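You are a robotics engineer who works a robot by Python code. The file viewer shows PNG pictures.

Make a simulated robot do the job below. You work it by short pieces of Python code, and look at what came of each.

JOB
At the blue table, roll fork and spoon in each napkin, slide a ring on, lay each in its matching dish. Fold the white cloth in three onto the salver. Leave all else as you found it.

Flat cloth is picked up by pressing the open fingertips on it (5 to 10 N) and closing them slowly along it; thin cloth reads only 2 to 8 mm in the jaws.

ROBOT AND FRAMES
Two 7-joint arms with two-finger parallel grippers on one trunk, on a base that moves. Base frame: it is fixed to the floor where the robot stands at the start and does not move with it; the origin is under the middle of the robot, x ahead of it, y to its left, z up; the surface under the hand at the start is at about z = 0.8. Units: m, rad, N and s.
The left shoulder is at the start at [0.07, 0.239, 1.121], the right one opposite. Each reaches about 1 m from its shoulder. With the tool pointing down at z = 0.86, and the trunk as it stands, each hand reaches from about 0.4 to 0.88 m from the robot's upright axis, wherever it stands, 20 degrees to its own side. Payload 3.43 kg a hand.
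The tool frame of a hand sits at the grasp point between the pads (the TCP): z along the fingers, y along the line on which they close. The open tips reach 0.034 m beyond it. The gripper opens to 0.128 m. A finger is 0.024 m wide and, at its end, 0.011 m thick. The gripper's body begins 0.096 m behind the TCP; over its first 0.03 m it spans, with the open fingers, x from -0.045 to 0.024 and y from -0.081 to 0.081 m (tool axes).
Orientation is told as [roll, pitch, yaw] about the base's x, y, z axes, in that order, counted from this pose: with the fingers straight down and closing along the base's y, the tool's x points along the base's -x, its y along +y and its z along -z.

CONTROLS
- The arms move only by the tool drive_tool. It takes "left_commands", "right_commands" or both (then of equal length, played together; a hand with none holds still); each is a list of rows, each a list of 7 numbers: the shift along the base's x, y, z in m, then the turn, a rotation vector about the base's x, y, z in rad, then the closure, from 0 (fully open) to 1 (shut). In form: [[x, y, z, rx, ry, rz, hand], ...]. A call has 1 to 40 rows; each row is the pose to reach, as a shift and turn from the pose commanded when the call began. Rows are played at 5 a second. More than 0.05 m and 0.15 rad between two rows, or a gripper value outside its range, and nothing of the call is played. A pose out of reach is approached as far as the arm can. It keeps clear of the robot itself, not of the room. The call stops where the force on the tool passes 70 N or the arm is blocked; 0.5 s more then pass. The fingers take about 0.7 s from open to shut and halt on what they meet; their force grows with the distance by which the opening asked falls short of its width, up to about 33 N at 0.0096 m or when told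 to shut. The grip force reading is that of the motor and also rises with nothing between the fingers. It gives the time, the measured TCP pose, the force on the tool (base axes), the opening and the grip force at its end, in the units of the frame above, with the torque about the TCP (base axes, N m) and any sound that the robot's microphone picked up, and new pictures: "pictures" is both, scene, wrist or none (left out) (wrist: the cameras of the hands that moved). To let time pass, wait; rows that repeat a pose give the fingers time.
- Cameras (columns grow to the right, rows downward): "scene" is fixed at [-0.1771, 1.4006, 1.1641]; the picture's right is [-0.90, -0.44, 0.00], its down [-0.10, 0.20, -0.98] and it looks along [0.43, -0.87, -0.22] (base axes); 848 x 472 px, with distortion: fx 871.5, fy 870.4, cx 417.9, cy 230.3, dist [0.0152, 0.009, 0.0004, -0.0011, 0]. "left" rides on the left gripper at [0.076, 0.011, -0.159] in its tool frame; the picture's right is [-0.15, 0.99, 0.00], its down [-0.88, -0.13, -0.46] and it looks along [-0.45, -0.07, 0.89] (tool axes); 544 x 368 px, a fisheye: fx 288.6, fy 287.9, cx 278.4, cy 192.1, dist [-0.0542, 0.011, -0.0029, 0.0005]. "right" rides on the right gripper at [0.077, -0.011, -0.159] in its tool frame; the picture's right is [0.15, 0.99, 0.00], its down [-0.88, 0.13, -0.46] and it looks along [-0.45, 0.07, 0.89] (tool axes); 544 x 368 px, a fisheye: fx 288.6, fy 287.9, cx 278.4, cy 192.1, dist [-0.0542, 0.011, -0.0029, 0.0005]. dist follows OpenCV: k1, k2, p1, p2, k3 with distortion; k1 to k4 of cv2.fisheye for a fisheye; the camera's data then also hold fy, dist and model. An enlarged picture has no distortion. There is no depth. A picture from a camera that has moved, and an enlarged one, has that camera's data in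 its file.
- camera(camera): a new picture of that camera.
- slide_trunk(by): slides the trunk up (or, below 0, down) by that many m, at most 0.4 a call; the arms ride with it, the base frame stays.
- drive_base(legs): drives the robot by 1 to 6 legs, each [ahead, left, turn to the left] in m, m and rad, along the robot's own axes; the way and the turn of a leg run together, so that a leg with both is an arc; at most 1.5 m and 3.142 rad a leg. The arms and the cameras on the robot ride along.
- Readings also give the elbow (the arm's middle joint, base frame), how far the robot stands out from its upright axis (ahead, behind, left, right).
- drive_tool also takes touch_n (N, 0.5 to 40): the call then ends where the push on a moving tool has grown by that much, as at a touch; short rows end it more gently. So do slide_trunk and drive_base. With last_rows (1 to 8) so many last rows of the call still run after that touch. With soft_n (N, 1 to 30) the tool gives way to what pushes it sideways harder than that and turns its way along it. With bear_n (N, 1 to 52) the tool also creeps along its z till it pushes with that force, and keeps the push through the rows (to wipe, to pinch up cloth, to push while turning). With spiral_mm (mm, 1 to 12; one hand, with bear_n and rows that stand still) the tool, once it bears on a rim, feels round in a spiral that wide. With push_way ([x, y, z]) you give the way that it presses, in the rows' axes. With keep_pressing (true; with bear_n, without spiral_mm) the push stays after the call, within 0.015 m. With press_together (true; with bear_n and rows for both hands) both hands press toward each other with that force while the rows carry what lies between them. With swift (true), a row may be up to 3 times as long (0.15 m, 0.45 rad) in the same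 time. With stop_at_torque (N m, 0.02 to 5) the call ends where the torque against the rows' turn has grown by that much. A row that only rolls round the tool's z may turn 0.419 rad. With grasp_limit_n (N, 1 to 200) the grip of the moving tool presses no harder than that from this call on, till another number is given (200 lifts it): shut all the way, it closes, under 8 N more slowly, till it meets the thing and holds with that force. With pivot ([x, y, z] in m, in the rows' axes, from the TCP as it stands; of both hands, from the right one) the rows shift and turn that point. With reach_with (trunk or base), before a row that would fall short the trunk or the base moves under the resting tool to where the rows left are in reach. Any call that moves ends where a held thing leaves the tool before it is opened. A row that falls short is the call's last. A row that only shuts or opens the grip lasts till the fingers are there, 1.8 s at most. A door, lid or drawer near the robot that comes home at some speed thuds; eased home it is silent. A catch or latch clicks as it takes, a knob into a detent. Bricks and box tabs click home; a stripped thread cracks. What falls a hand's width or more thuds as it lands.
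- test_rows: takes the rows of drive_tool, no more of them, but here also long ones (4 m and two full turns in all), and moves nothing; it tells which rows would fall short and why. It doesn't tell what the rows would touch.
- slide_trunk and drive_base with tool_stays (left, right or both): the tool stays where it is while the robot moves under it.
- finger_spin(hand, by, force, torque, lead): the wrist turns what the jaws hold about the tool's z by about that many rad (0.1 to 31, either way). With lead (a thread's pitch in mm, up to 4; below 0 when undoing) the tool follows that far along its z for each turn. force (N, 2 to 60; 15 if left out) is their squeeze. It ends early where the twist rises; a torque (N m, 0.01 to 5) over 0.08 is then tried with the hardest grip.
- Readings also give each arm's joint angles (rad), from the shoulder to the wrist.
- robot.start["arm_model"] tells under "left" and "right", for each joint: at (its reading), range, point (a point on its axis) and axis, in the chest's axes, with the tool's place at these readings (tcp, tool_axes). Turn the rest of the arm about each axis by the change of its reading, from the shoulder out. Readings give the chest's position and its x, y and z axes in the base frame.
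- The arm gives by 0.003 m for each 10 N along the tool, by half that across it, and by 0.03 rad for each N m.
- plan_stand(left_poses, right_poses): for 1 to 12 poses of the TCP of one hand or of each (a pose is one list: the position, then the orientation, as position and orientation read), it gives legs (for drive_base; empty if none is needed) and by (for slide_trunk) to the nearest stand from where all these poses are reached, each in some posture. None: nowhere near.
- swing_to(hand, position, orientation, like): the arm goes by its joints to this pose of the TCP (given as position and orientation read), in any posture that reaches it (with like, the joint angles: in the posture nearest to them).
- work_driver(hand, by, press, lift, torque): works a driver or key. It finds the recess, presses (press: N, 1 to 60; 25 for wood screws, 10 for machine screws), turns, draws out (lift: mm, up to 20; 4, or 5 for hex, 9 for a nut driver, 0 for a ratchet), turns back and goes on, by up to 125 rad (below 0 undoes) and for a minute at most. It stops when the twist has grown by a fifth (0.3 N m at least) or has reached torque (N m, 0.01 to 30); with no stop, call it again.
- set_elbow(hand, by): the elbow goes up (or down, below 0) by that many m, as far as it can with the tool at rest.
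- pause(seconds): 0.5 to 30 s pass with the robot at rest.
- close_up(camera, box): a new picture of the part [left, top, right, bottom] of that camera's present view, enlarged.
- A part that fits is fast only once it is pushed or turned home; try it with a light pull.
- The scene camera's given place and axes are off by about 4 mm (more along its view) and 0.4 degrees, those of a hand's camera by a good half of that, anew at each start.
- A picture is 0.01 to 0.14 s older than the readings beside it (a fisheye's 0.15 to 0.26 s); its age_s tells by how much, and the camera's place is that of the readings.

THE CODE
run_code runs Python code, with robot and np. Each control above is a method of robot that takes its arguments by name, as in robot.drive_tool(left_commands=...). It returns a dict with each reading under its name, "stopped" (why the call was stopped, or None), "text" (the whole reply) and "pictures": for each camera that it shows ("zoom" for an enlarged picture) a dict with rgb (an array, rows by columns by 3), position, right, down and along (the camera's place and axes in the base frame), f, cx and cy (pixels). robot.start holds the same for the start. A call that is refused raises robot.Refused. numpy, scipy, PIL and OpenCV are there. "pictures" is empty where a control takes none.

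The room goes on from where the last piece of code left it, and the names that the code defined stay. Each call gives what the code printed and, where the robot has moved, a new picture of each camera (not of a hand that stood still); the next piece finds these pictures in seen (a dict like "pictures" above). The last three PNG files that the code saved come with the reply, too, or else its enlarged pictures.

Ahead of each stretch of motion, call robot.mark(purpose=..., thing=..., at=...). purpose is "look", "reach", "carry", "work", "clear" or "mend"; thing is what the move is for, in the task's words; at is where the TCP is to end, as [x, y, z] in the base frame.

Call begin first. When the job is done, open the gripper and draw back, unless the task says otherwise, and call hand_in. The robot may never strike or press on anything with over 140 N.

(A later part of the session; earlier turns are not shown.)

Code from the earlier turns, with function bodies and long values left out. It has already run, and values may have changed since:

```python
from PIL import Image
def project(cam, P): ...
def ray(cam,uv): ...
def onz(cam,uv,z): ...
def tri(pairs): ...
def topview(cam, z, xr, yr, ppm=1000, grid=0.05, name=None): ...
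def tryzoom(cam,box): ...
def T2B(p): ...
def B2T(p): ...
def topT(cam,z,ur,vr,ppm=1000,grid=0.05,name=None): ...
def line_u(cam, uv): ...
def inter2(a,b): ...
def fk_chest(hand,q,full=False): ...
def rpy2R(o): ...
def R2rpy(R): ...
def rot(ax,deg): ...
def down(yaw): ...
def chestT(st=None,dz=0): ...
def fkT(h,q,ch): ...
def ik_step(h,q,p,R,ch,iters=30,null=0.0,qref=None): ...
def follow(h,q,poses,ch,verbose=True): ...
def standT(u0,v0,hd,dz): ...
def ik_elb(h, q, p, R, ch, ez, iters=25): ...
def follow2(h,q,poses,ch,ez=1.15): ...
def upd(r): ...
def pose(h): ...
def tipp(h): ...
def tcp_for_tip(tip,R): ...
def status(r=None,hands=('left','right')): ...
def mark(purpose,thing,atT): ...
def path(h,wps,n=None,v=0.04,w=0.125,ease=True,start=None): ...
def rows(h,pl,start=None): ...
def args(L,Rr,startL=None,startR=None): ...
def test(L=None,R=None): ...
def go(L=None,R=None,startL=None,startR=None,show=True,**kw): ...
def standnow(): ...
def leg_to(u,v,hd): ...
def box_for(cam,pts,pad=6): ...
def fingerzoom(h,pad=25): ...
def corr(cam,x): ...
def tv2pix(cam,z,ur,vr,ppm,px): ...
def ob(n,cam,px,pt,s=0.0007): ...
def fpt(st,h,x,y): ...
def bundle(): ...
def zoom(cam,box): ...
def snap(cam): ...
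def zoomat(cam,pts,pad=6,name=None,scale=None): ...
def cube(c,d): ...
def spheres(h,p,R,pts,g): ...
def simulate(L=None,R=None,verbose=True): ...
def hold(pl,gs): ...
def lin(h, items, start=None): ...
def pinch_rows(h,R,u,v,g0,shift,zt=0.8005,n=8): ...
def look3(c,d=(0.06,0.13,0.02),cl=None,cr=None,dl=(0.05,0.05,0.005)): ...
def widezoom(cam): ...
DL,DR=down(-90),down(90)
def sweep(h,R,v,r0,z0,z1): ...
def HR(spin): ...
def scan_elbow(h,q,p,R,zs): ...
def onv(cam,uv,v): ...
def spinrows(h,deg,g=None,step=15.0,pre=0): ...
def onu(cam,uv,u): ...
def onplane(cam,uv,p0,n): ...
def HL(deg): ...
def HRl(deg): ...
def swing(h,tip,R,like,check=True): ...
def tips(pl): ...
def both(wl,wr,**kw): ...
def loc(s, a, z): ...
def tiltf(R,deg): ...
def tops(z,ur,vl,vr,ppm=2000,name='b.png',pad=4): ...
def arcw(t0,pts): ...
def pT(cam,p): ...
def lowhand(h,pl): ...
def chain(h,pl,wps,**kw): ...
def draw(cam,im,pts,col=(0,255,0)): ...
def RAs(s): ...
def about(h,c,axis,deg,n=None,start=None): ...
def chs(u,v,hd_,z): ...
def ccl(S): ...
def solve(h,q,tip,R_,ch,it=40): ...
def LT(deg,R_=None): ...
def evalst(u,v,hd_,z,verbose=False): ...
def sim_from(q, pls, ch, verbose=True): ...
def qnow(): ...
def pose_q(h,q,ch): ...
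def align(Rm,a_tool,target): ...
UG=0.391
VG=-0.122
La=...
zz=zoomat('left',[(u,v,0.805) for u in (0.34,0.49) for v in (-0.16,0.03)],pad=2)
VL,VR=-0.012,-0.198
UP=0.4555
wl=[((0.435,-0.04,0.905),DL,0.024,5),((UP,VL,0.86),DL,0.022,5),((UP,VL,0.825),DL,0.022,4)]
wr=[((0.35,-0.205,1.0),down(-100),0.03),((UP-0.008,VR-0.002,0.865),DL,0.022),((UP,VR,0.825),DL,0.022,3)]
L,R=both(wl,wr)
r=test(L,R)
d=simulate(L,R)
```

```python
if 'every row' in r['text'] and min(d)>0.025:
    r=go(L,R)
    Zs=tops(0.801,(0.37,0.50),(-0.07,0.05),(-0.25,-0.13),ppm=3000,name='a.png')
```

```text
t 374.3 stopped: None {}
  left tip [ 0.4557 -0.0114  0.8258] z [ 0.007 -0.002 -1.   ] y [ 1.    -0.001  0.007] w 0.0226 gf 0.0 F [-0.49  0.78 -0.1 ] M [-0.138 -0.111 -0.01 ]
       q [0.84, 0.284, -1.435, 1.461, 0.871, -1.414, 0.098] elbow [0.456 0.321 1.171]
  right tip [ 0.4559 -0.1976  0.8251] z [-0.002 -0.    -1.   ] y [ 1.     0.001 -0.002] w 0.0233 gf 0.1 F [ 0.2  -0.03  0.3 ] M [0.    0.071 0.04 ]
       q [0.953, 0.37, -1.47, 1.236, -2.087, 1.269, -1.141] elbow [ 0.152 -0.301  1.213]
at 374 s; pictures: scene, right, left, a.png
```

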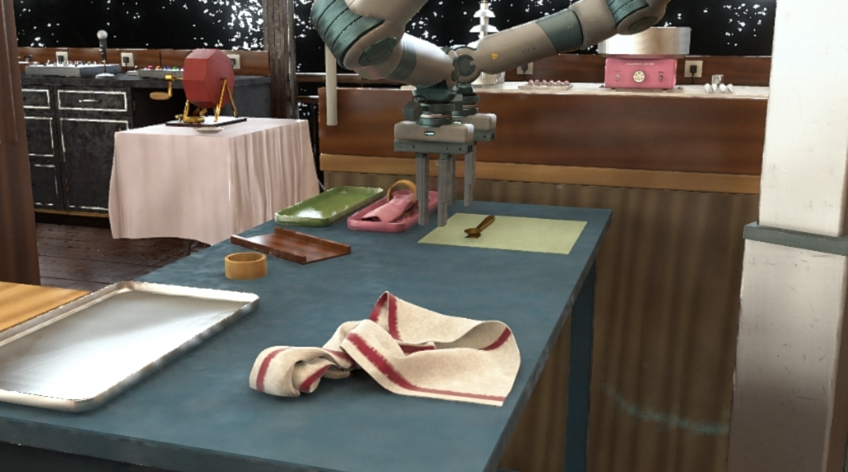

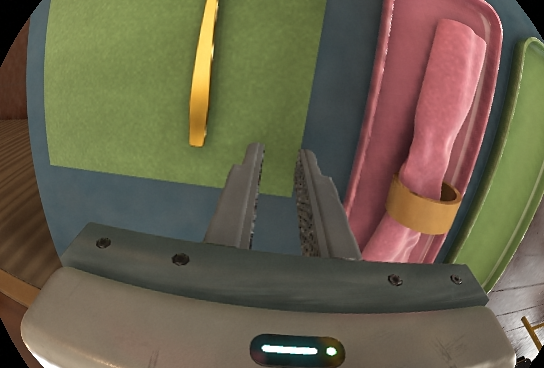

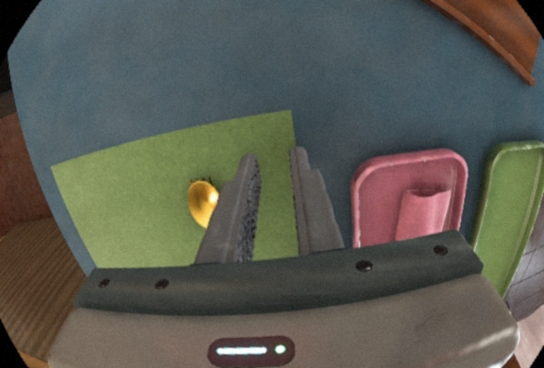

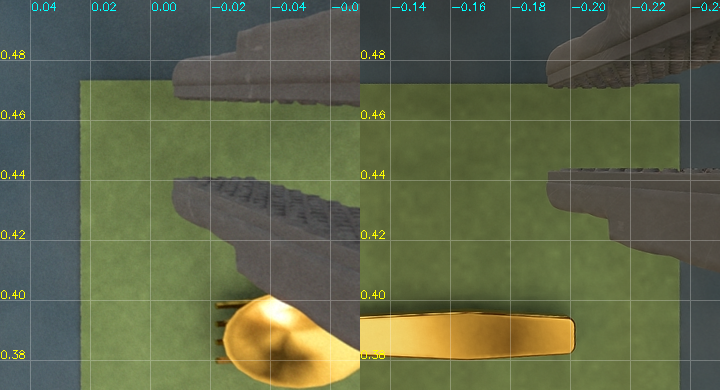

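```python
UP=0.4545
L,R=both([((UP,VL,0.805),DL,0.022)],[((UP-0.0005,VR,0.8045),DL,0.022)],v=0.012)
r=go(L,R,show=False)
L=pinch_rows('left',DL,UP,VL,0.022,(-0.011,0),zt=0.801); R=pinch_rows('right',DL,UP-0.0005,VR,0.022,(-0.011,0),zt=0.8005)
mark('work','green napkin',(UP-0.011,VL,0.835))
r=go(L,R,bear_n=6.5,grasp_limit_n=12)
Z=look3((0.43,-0.105,0.81),d=(0.06,0.14,0.015))
```

```text
t 379.2 stopped: None {}
  left tip [ 0.4454 -0.013   0.8017] z [ 0.002  0.002 -1.   ] y [1.    0.001 0.002] w 0.0015 gf 14.3 F [0.88 0.48 5.8 ] M [-0.166 -0.168 -0.02 ]
       q [0.819, 0.262, -1.461, 1.407, 0.86, -1.368, 0.096] elbow [0.447 0.314 1.163]
  right tip [ 0.4451 -0.1977  0.8012] z [ 0.007 -0.002 -1.   ] y [1.    0.001 0.007] w 0.0 gf 16.8 F [ 2.11 -0.11  5.8 ] M [0.037 0.045 0.03 ]
       q [0.92, 0.372, -1.482, 1.218, -2.11, 1.222, -1.145] elbow [ 0.144 -0.298  1.202]
at 379 s; pictures: scene, right, left, a.png, b.png, c.png
```

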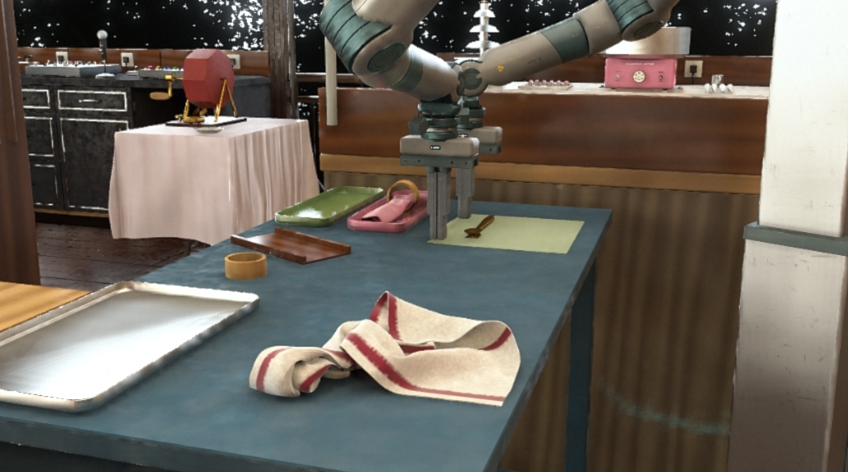

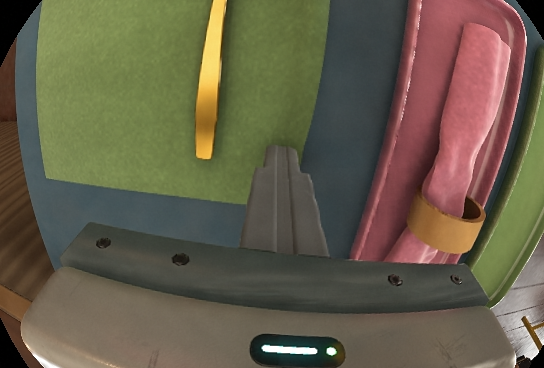

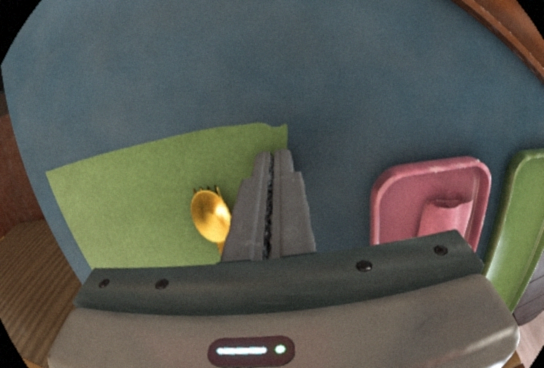

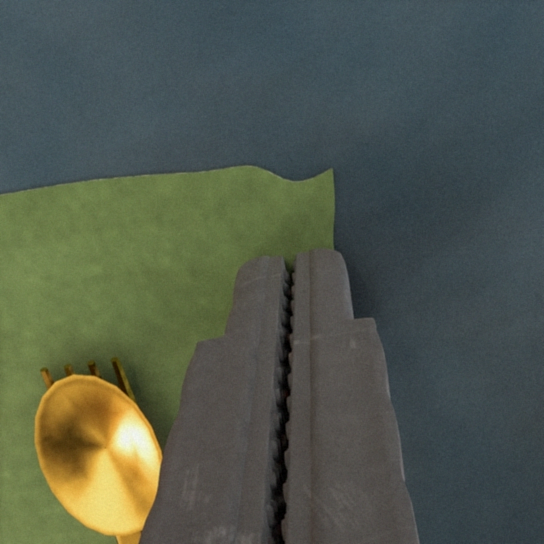

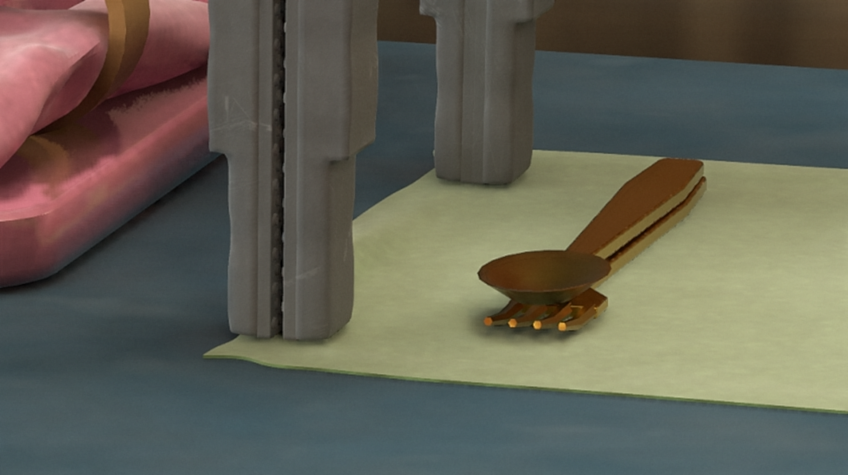

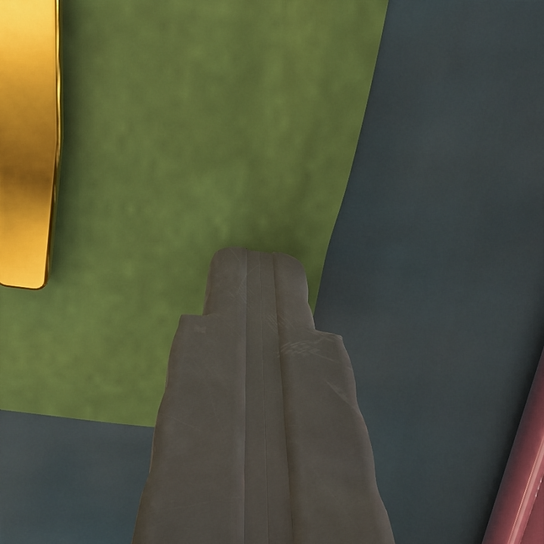

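```python
Zs=tops(0.801,(0.37,0.50),(-0.07,0.05),(-0.25,-0.10),ppm=3000,name='a.png')
z=zoomat('scene',cube((0.447,-0.198,0.803),(0.03,0.04,0.008)),name='b.png')
z=zoomat('scene',cube((0.447,-0.005,0.803),(0.03,0.04,0.008)),name='c.png')
```

```text
at 379 s; pictures: a.png, b.png, c.png
```

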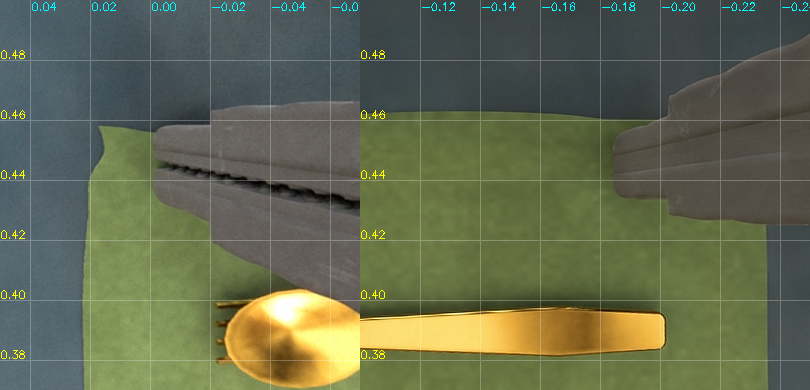

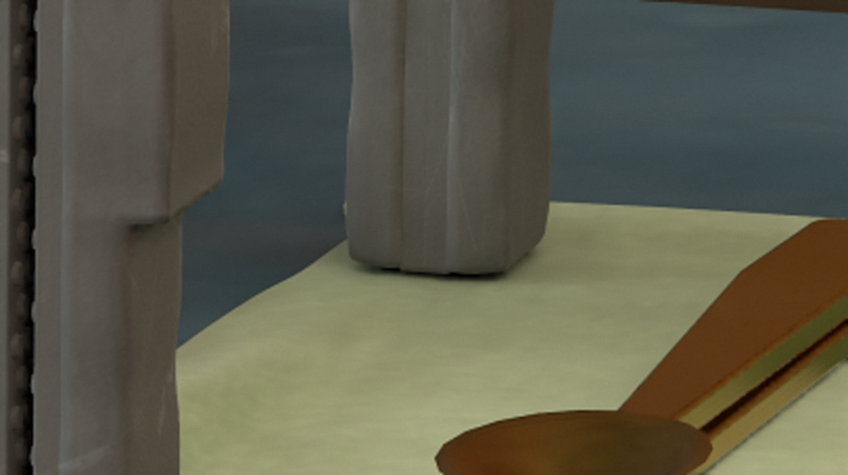

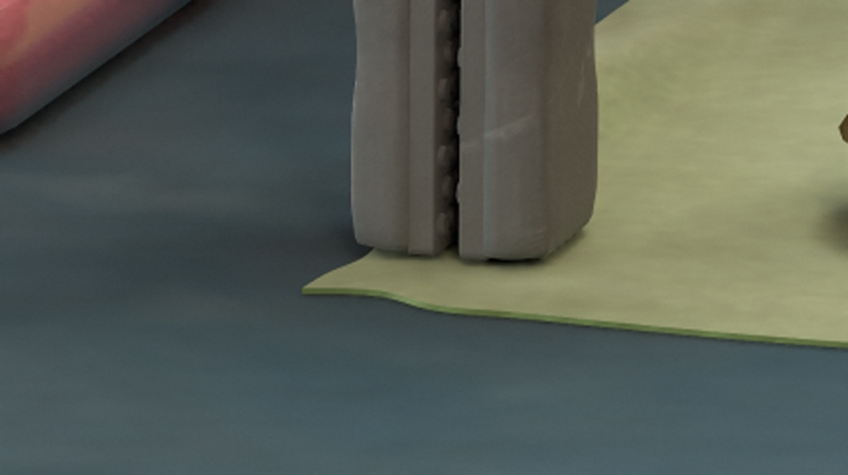

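```python
tl=tipp('left'); tr=tipp('right')
L=lin('left',[(tl+[0,0,0.004],None,0.0),(tl+[-0.001,0,0.009],None,0.0),(tl+[-0.002,0,0.014],None,0.0)])
R=lin('right',[(tr+[0,0,0.005],None,0.0),(tr+[0.002,0,0.007],None,0.016),(tr+[0.004,0,0.007],None,0.032)])
mark('mend','green napkin',(0.449,VR,0.835))
r=go(L,R)
Zs=tops(0.801,(0.37,0.50),(-0.07,0.05),(-0.25,-0.10),ppm=3000,name='a.png')
z=zoomat('scene',cube((0.43,-0.105,0.81),(0.06,0.14,0.015)),name='b.png')
```

```text
t 380.2 stopped: None {}
  left tip [ 0.4418 -0.0128  0.8126] z [-0.     0.003 -1.   ] y [ 1.     0.001 -0.   ] w 0.0015 gf 14.6 F [-0.04  0.41 -1.  ] M [-0.085 -0.028 -0.03 ]
       q [0.826, 0.269, -1.457, 1.447, 0.864, -1.395, 0.115] elbow [0.451 0.317 1.165]
  right tip [ 0.4469 -0.1981  0.8047] z [ 0.005  0.    -1.   ] y [1.    0.001 0.005] w 0.0314 gf 0.0 F [-0.17  0.23 -0.6 ] M [-0.033 -0.015  0.01 ]
       q [0.927, 0.374, -1.48, 1.22, -2.105, 1.23, -1.145] elbow [ 0.145 -0.299  1.204]
at 380 s; pictures: scene, right, left, a.png, b.png
```

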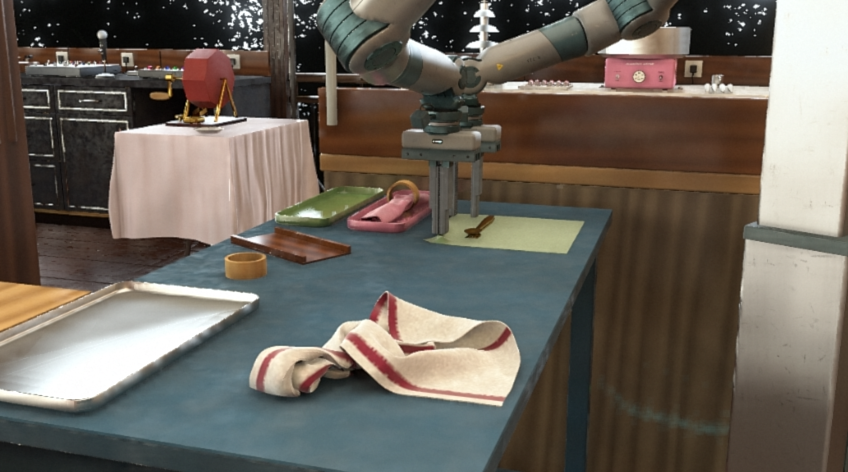

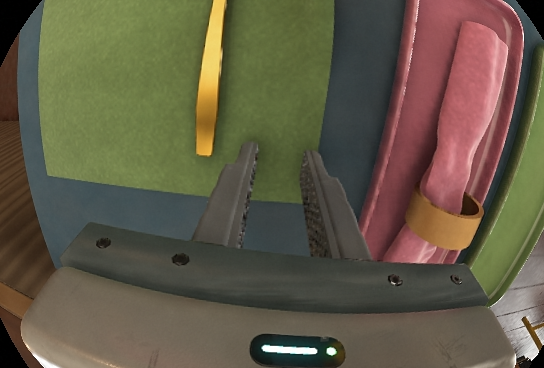

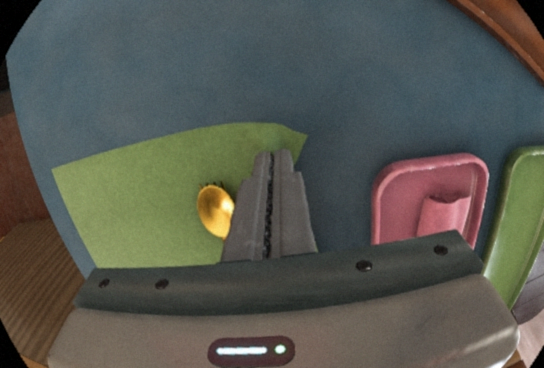

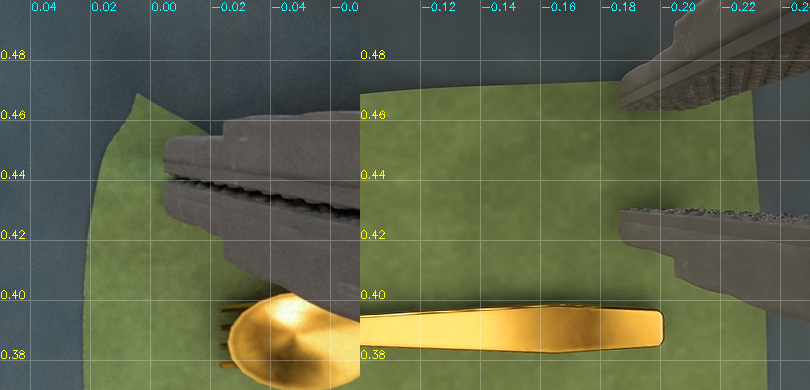

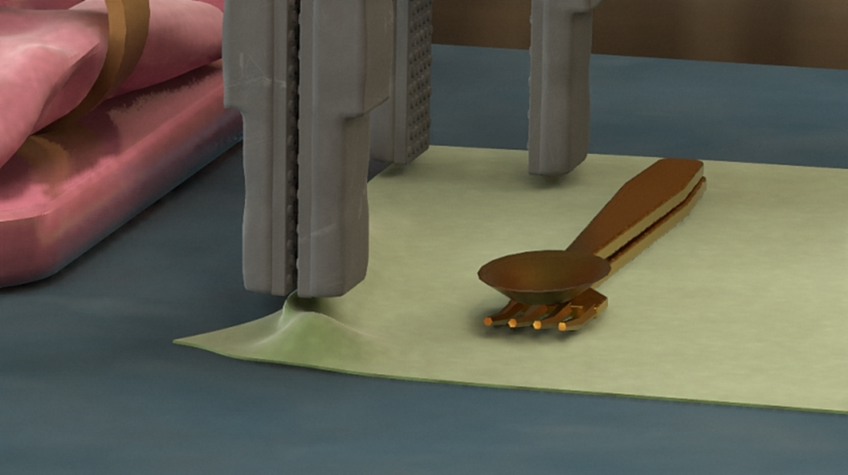

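```python
R=pinch_rows('right',DL,0.449,VR,0.032,(-0.004,0),zt=0.8005,n=10)
r=go(None,R,bear_n=8,grasp_limit_n=12)
Z=look3((0.43,-0.105,0.81),d=(0.06,0.14,0.015))
```

```text
t 384.5 stopped: None {}
  right tip [ 0.4474 -0.1979  0.8011] z [ 0.005  0.002 -1.   ] y [ 1.    -0.006  0.005] w 0.0022 gf 11.7 F [1.18 0.43 8.5 ] M [0.006 0.04  0.03 ]
       q [0.923, 0.368, -1.48, 1.206, -2.103, 1.22, -1.145] elbow [ 0.146 -0.297  1.202]
at 384 s; pictures: scene, right, a.png, b.png, c.png
```

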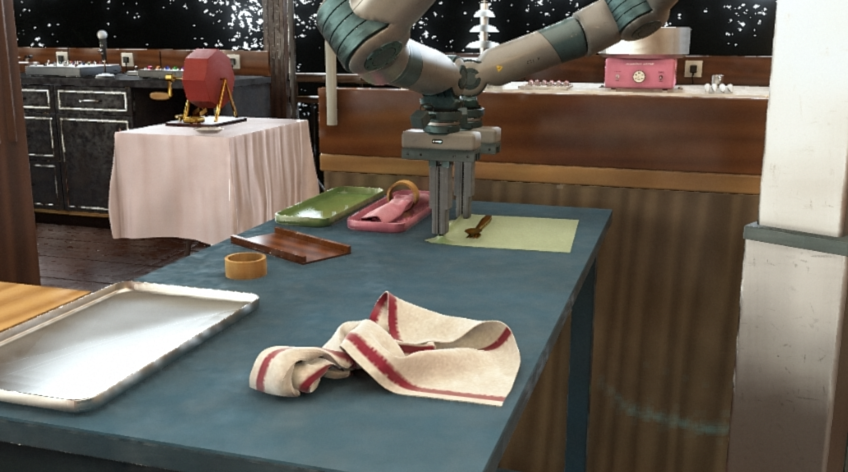

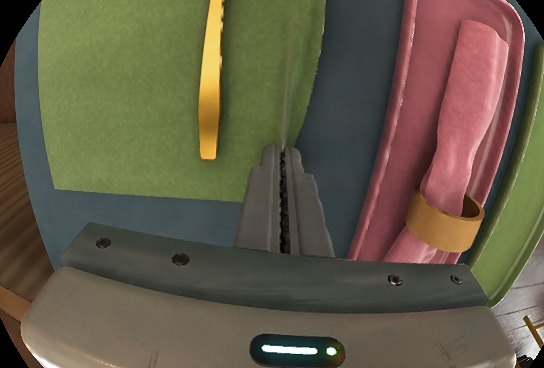

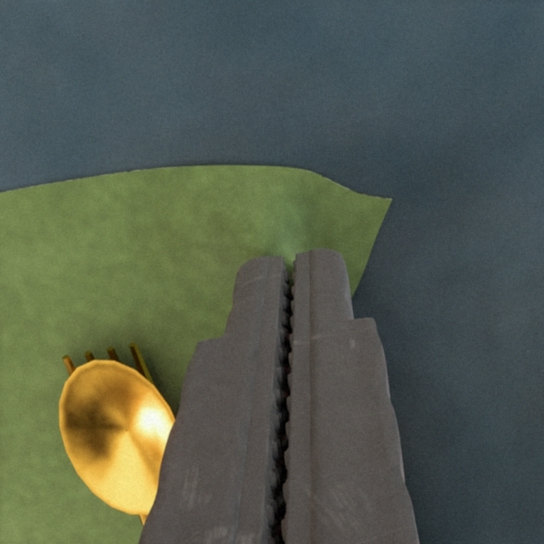

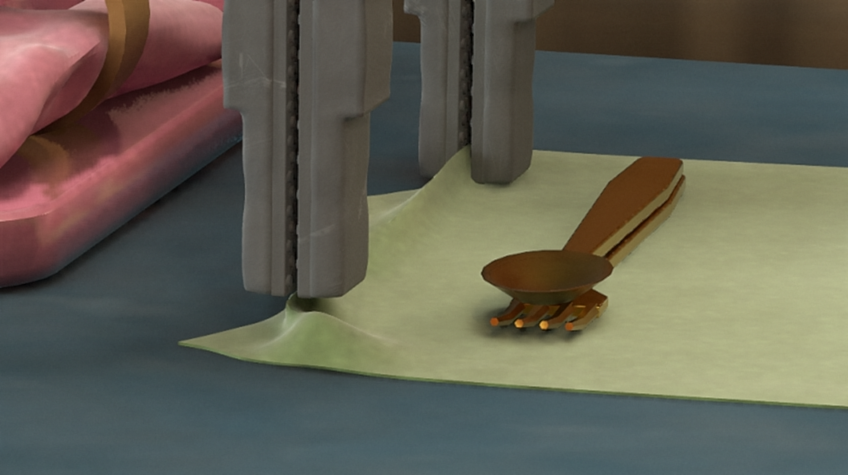

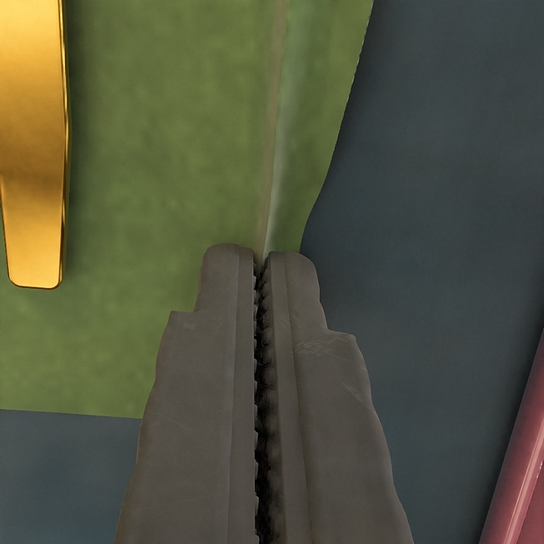

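```python
Zs=tops(0.811,(0.34,0.48),(-0.07,0.05),(-0.25,-0.08),ppm=3000,name='a.png')
zr=zoomat('right',[(u,v,0.801) for u in (0.2,0.46) for v in (-0.25,-0.1)],pad=2)
zl=zoomat('left',[(u,v,0.801) for u in (0.2,0.46) for v in (-0.07,0.05)],pad=2)
Image.fromarray(np.hstack([topT(zl,0.801,(0.19,0.48),(-0.07,0.05),1800,grid=0.02),topT(zr,0.801,(0.19,0.48),(-0.26,-0.08),1800,grid=0.02)])).save('b.png')
```

```text
at 384 s; pictures: a.png, b.png
```

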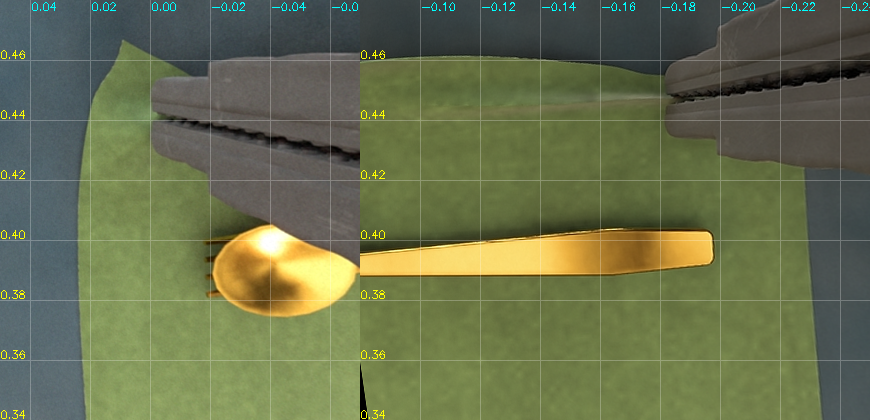

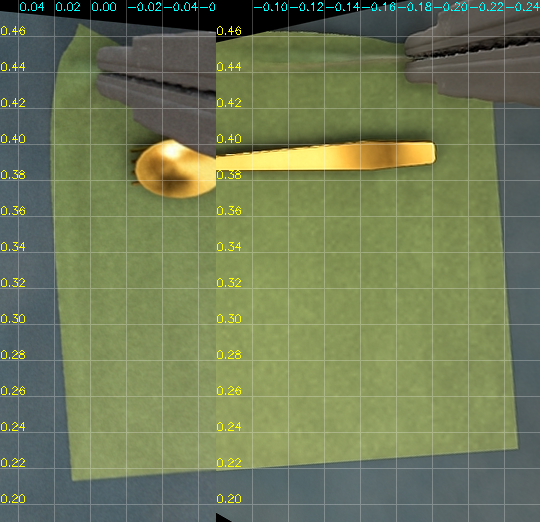

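```python
def fw(v0,u0,pts): return [((u,v0-(u0-u)*0.06,z),LT(a),0.0) for u,z,a in pts]
wl=fw(-0.0128,0.4418,[(0.430,0.826,2),(0.409,0.836,7),(0.389,0.834,12),(0.379,0.828,15)])
wr=fw(-0.1975,0.4455,[(0.436,0.821,2),(0.415,0.834,7),(0.391,0.831,12),(0.376,0.8215,15)])
wl=[w+(2.5,) for w in wl]; wr=[w+(2.5,) for w in wr]
L,R=both(wl,wr,v=0.012)
print(np.round(np.linalg.norm(tips(L)-tips(R),axis=1),4),np.linalg.norm(tipp('left')-tipp('right')))
cr=(pose('right')[0]+np.array([-0.001,0,-0.0025]),DL)
r=test(L,R); d=simulate(L,R)
if 'every row' in r['text'] and min(d)>0.025:
    mark('work','green napkin',L[-1][0])
    r=go(L,R,startR=cr)
    Z=look3((0.39,-0.105,0.815),d=(0.05,0.14,0.02),cl=(0.39,0.0,0.815),cr=(0.39,-0.14,0.815),dl=(0.05,0.06,0.005))
```

```text
[0.1861 0.1855 0.1849 0.1846 0.1846 0.1847 0.1847 0.1848 0.1849 0.185  0.1852 0.1852] 0.18638106381376618
TEST 12 12 every row is in reach
arm-arm min 0.034 at row 3, end 0.034; counter 0.080; lowest link z {'left': np.float64(0.921), 'right': np.float64(0.915)}
   left [ 0.82  0.2  -1.64  1.66  0.57 -1.56  0.47] elbow [0.43 0.29 1.15]
   right [ 0.88  0.65 -1.6   1.69 -2.39  1.02 -0.81] elbow [ 0.05 -0.37  1.22]
t 388.0 stopped: None {}
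  left tip [ 0.3789 -0.0174  0.828 ] z [ 0.257  0.    -0.966] y [0.966 0.001 0.257] w 0.0015 gf 14.8 F [ 0.95 -0.44 -0.9 ] M [0.074 0.09  0.02 ]
       q [0.775, 0.201, -1.59, 1.669, 0.534, -1.593, 0.436] elbow [0.424 0.298 1.143]
  right tip [ 0.3751 -0.2014  0.8198] z [ 0.257 -0.001 -0.966] y [ 0.966 -0.006  0.257] w 0.0019 gf 11.5 F [0.55 0.32 0.4 ] M [-0.052  0.129  0.04 ]
       q [0.796, 0.656, -1.478, 1.695, -2.416, 1.073, -0.871] elbow [ 0.031 -0.363  1.199]
at 388 s; pictures: scene, right, left, a.png, b.png, c.png
```

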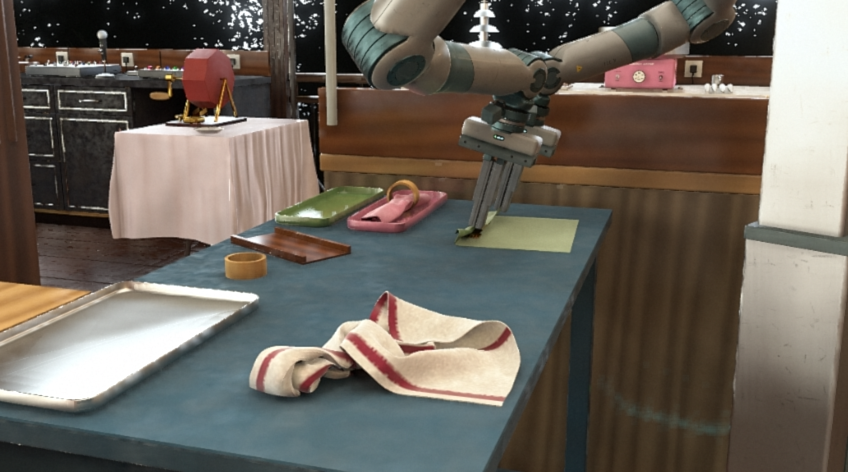

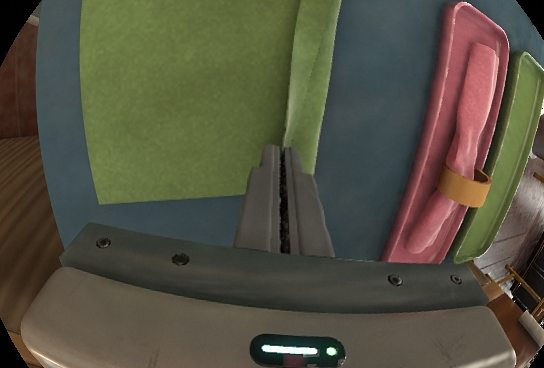

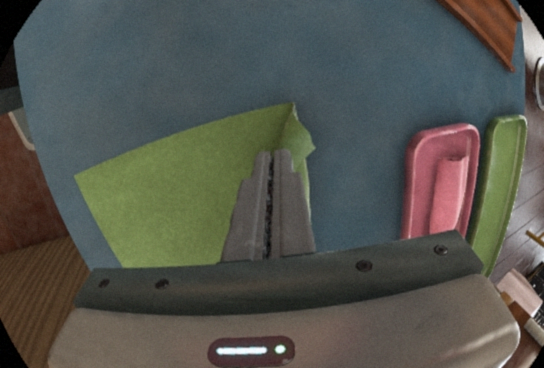

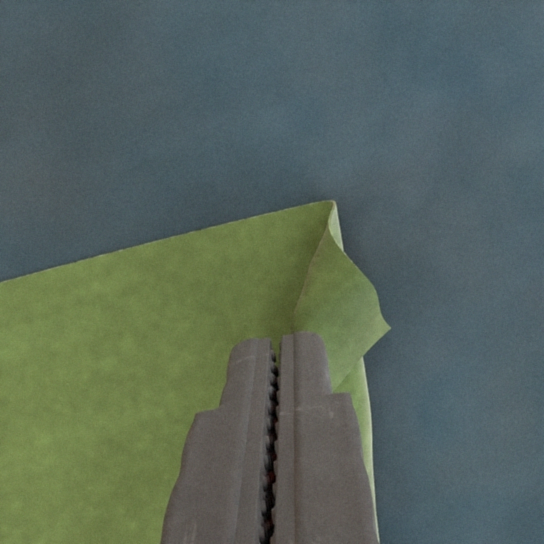

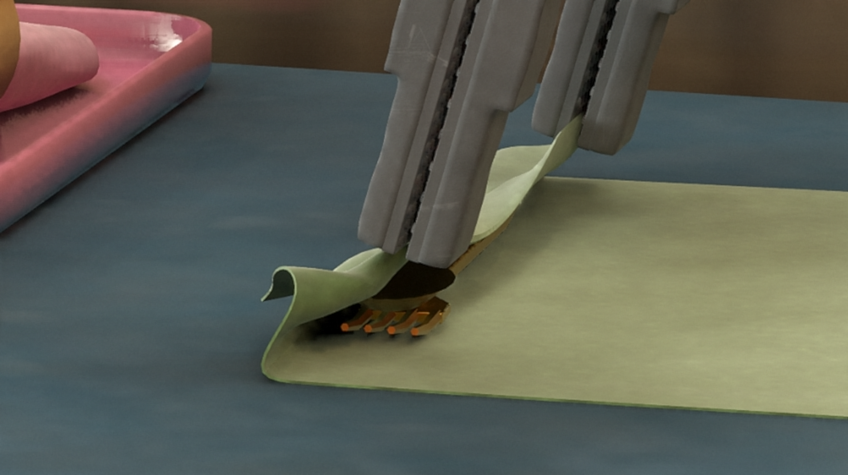

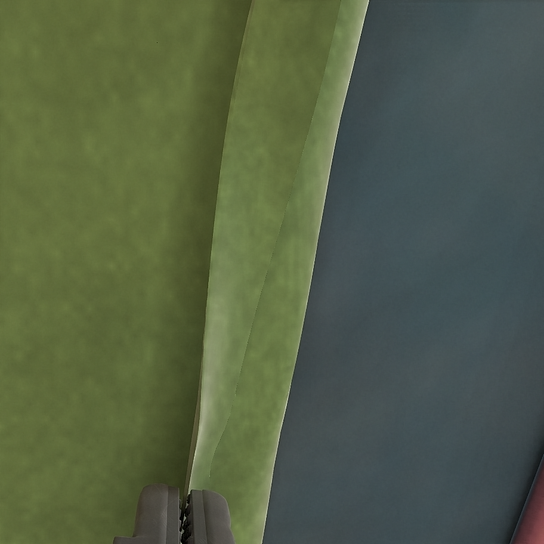

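```python
Zs=tops(0.808,(0.34,0.44),(-0.07,0.05),(-0.23,-0.04),ppm=3000,name='a.png')
z=zoomat('scene',cube((0.39,-0.02,0.815),(0.03,0.05,0.015)),name='b.png')
for px in [(262,365),(275,382),(280,268),(263,300)]: print(np.round(onv(Z['scene'],px,0.022)[0],4))
```

```text
[0.4066 0.022  0.805 ]
[0.4032 0.022  0.8009]
[0.4024 0.022  0.8299]
[0.4066 0.022  0.8215]
at 388 s; pictures: a.png, b.png
```

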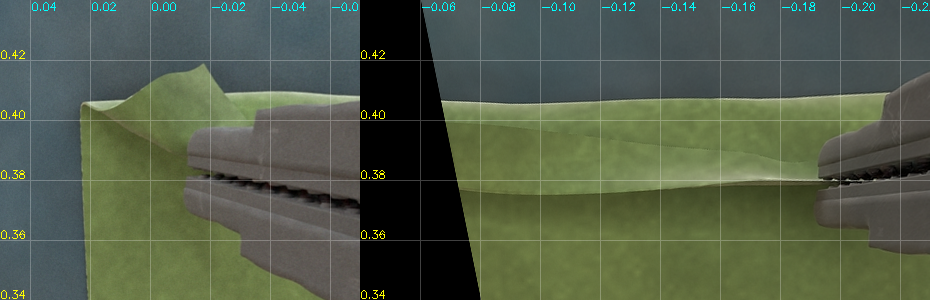

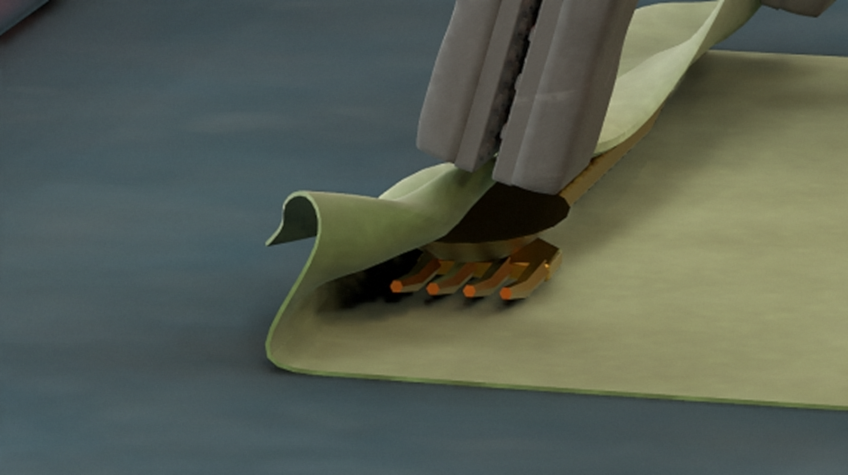

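```python
La=lin('left',[((0.376,-0.0175,0.825),LT(16),0.0),((0.372,-0.0178,0.8215),LT(17),0.0),((0.370,-0.018,0.820),LT(18),0.0),((0.368,-0.018,0.820),None,0.012),((0.364,-0.0183,0.821),None,0.016),((0.356,-0.0187,0.825),LT(16),0.02),((0.342,-0.0195,0.834),LT(13),0.024),((0.325,-0.0205,0.843),LT(10),0.028)])
Ra=lin('right',[((0.373,-0.2017,0.818),LT(16),0.0),((0.370,-0.202,0.8145),LT(17),0.0),((0.3685,-0.2022,0.8125),LT(18),0.0),((0.3665,-0.2023,0.813),None,0.012),((0.363,-0.2026,0.815),None,0.016),((0.356,-0.203,0.821),LT(16),0.02),((0.345,-0.2037,0.832),LT(13),0.024),((0.332,-0.2045,0.843),LT(10),0.028)])
r=test(La,Ra); d=simulate(La,Ra)
if 'every row' in r['text'] and min(d)>0.025:
    r=go(La,Ra)
    Zs=tops(0.810,(0.33,0.44),(-0.07,0.05),(-0.25,-0.04),ppm=2600,name='a.png')
    z=zoomat('scene',cube((0.39,-0.105,0.815),(0.05,0.14,0.015)),name='b.png')
```

```text
TEST 8 8 every row is in reach
arm-arm min 0.033 at row 2, end 0.033; counter 0.069; lowest link z {'left': np.float64(0.908), 'right': np.float64(0.901)}
   left [ 0.78  0.17 -1.61  1.74  0.62 -1.62  0.51] elbow [0.42 0.28 1.14]
   right [ 0.85  0.72 -1.53  1.8  -2.34  1.16 -0.85] elbow [ 0.02 -0.38  1.22]
t 390.1 stopped: None {}
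  left tip [ 0.3253 -0.0201  0.8431] z [ 0.177  0.002 -0.984] y [0.984 0.001 0.177] w 0.0285 gf 0.1 F [-0.14 -0.28 -0.7 ] M [ 0.059 -0.079  0.01 ]
       q [0.752, 0.171, -1.576, 1.744, 0.592, -1.651, 0.485] elbow [0.413 0.29  1.136]
  right tip [ 0.3322 -0.2051  0.8428] z [ 0.172  0.001 -0.985] y [0.985 0.003 0.172] w 0.0281 gf 0.0 F [ 0.6   0.62 -0.1 ] M [-0.114  0.118  0.01 ]
       q [0.82, 0.721, -1.485, 1.812, -2.346, 1.18, -0.869] elbow [ 0.015 -0.38   1.216]
at 390 s; pictures: scene, right, left, a.png, b.png
```

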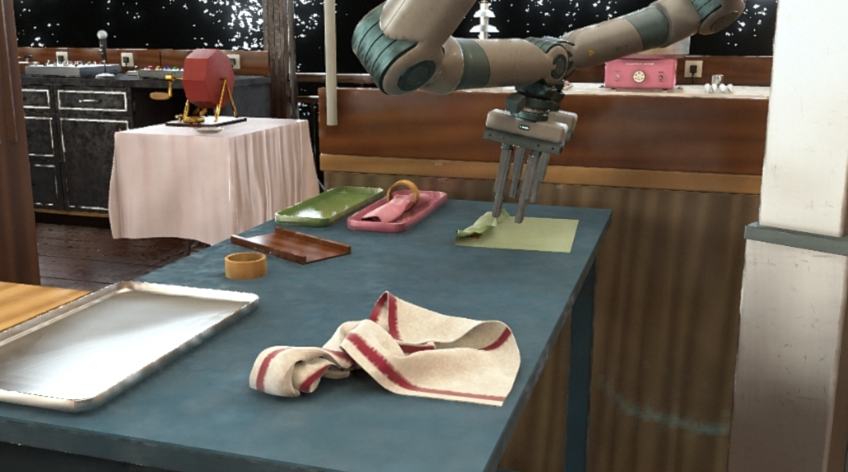

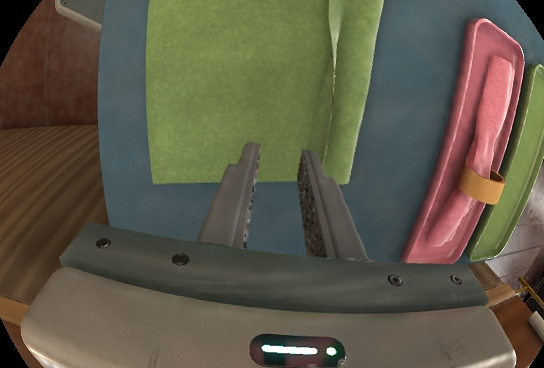

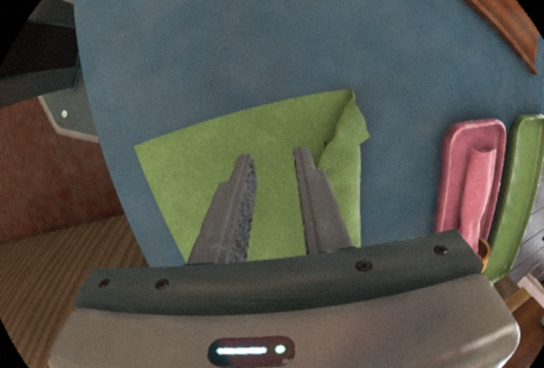

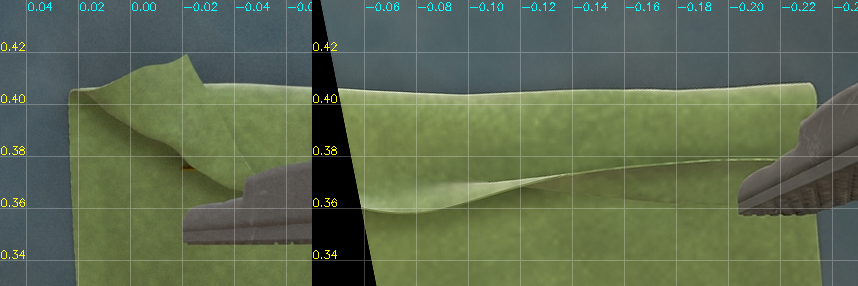

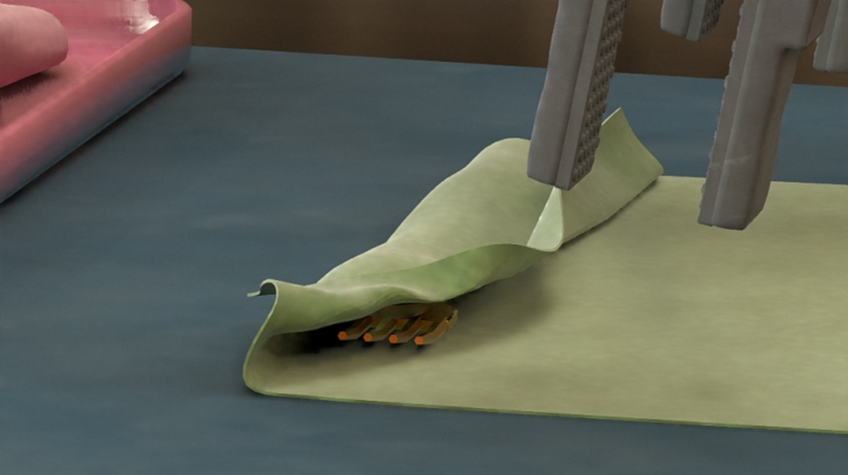

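```python
RG=down(-90+3.9)
PLn=np.array([0.240,-0.020,0.0]); PRn=np.array([0.2527,-0.206,0.0])
L,R=both([(PLn+[0.02,0,0.84],RG,0.034),(PLn+[0,0,0.82],RG,0.034,2)],[(PRn+[0.02,0,0.84],RG,0.034),(PRn+[0,0,0.82],RG,0.034,2)],v=0.025)
r=test(L,R); d=simulate(L,R)
if 'every row' in r['text'] and min(d)>0.025:
    mark('reach','green napkin',PLn+[0,0,0.835])
    r=go(L,R)
    Zs=tops(0.801,(0.19,0.30),(-0.06,0.04),(-0.26,-0.13),ppm=3500,name='a.png')
```

```text
TEST 6 6 every row is in reach
arm-arm min 0.034 at row 0, end 0.036; counter 0.077; lowest link z {'left': np.float64(0.934), 'right': np.float64(0.934)}
   left [ 0.66  0.14 -1.56  1.73  0.66 -1.59  0.56] elbow [0.38 0.29 1.11]
   right [ 0.8   0.76 -1.55  1.84 -2.27  1.25 -0.94] elbow [-0.   -0.39  1.21]
t 392.9 stopped: None {}
  left tip [ 0.2408 -0.0193  0.8201] z [ 0.    -0.002 -1.   ] y [0.998 0.065 0.   ] w 0.0326 gf 0.1 F [-0.89  0.84  0.  ] M [-0.146 -0.171  0.   ]
       q [0.641, 0.136, -1.538, 1.733, 0.641, -1.609, 0.539] elbow [0.374 0.293 1.104]
  right tip [ 0.2522 -0.2061  0.8203] z [ 0.003  0.    -1.   ] y [0.998 0.064 0.003] w 0.0352 gf 0.1 F [0.62 0.11 0.3 ] M [0.009 0.13  0.04 ]
       q [0.794, 0.768, -1.543, 1.848, -2.278, 1.253, -0.93] elbow [-0.007 -0.387  1.217]
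at 393 s; pictures: scene, right, left, a.png
```

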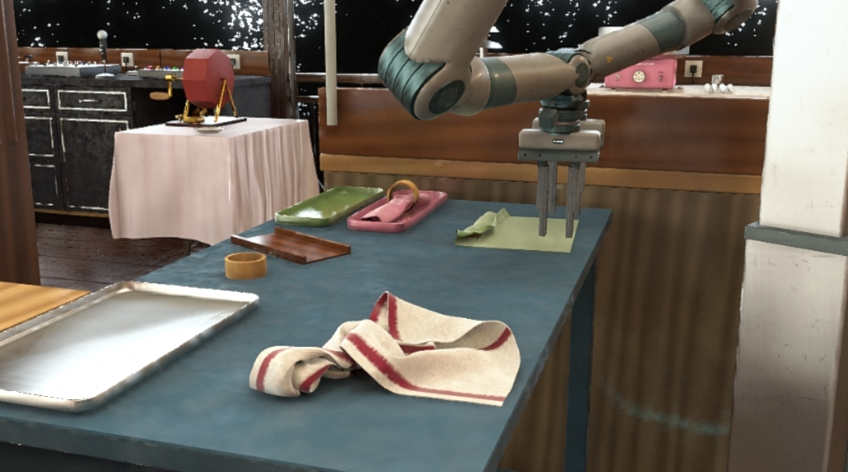

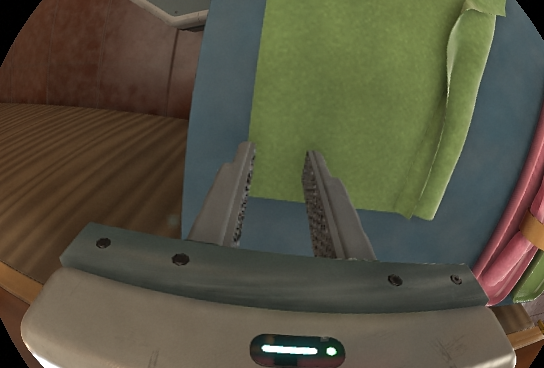

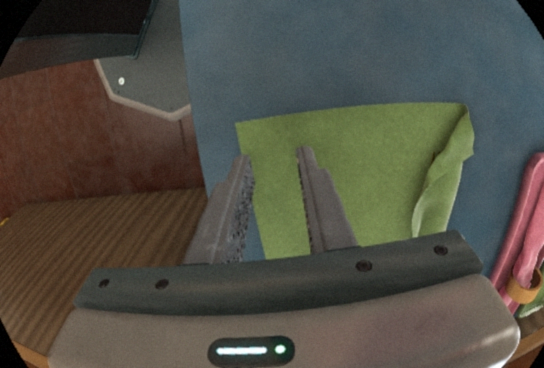

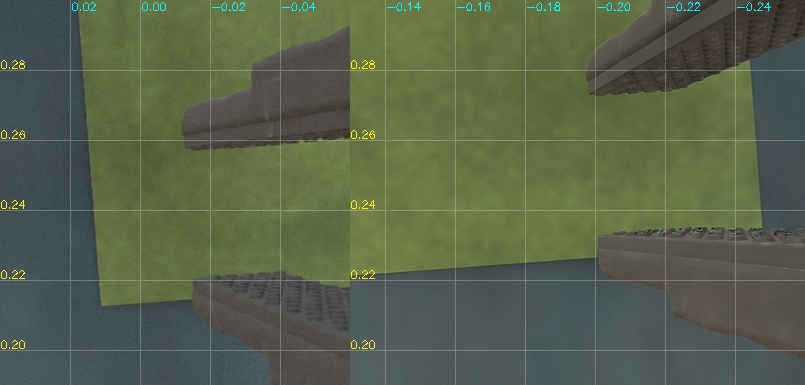

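```python
L,R=both([((0.2395,-0.020,0.805),RG,0.0326)],[((0.2528,-0.206,0.8045),RG,0.0352)],v=0.012)
r=go(L,R,show=False)
L=pinch_rows('left',RG,0.2395,-0.020,0.0326,(0.011,0.0008),zt=0.801,n=10); R=pinch_rows('right',RG,0.2528,-0.206,0.0352,(0.012,0.0008),zt=0.8005,n=10)
mark('work','green napkin',(0.25,-0.02,0.835))
r=go(L,R,bear_n=8,grasp_limit_n=12)
Z=look3((0.32,-0.115,0.81),d=(0.10,0.14,0.015))
```

```text
t 397.9 stopped: None {}
  left tip [ 0.2496 -0.0203  0.8014] z [-0.007 -0.005 -1.   ] y [ 0.997  0.076 -0.007] w 0.0022 gf 14.3 F [-2.23 -0.08  6.7 ] M [-0.087 -0.109  0.   ]
       q [0.628, 0.141, -1.531, 1.672, 0.637, -1.555, 0.506] elbow [0.373 0.296 1.102]
  right tip [ 0.2648 -0.2047  0.801 ] z [-0.009  0.003 -1.   ] y [ 0.998  0.06  -0.009] w 0.0019 gf 13.7 F [-1.75  0.46  7.8 ] M [0.037 0.116 0.01 ]
       q [0.789, 0.721, -1.543, 1.758, -2.26, 1.23, -0.963] elbow [ 0.008 -0.376  1.206]
at 398 s; pictures: scene, right, left, a.png, b.png, c.png
```

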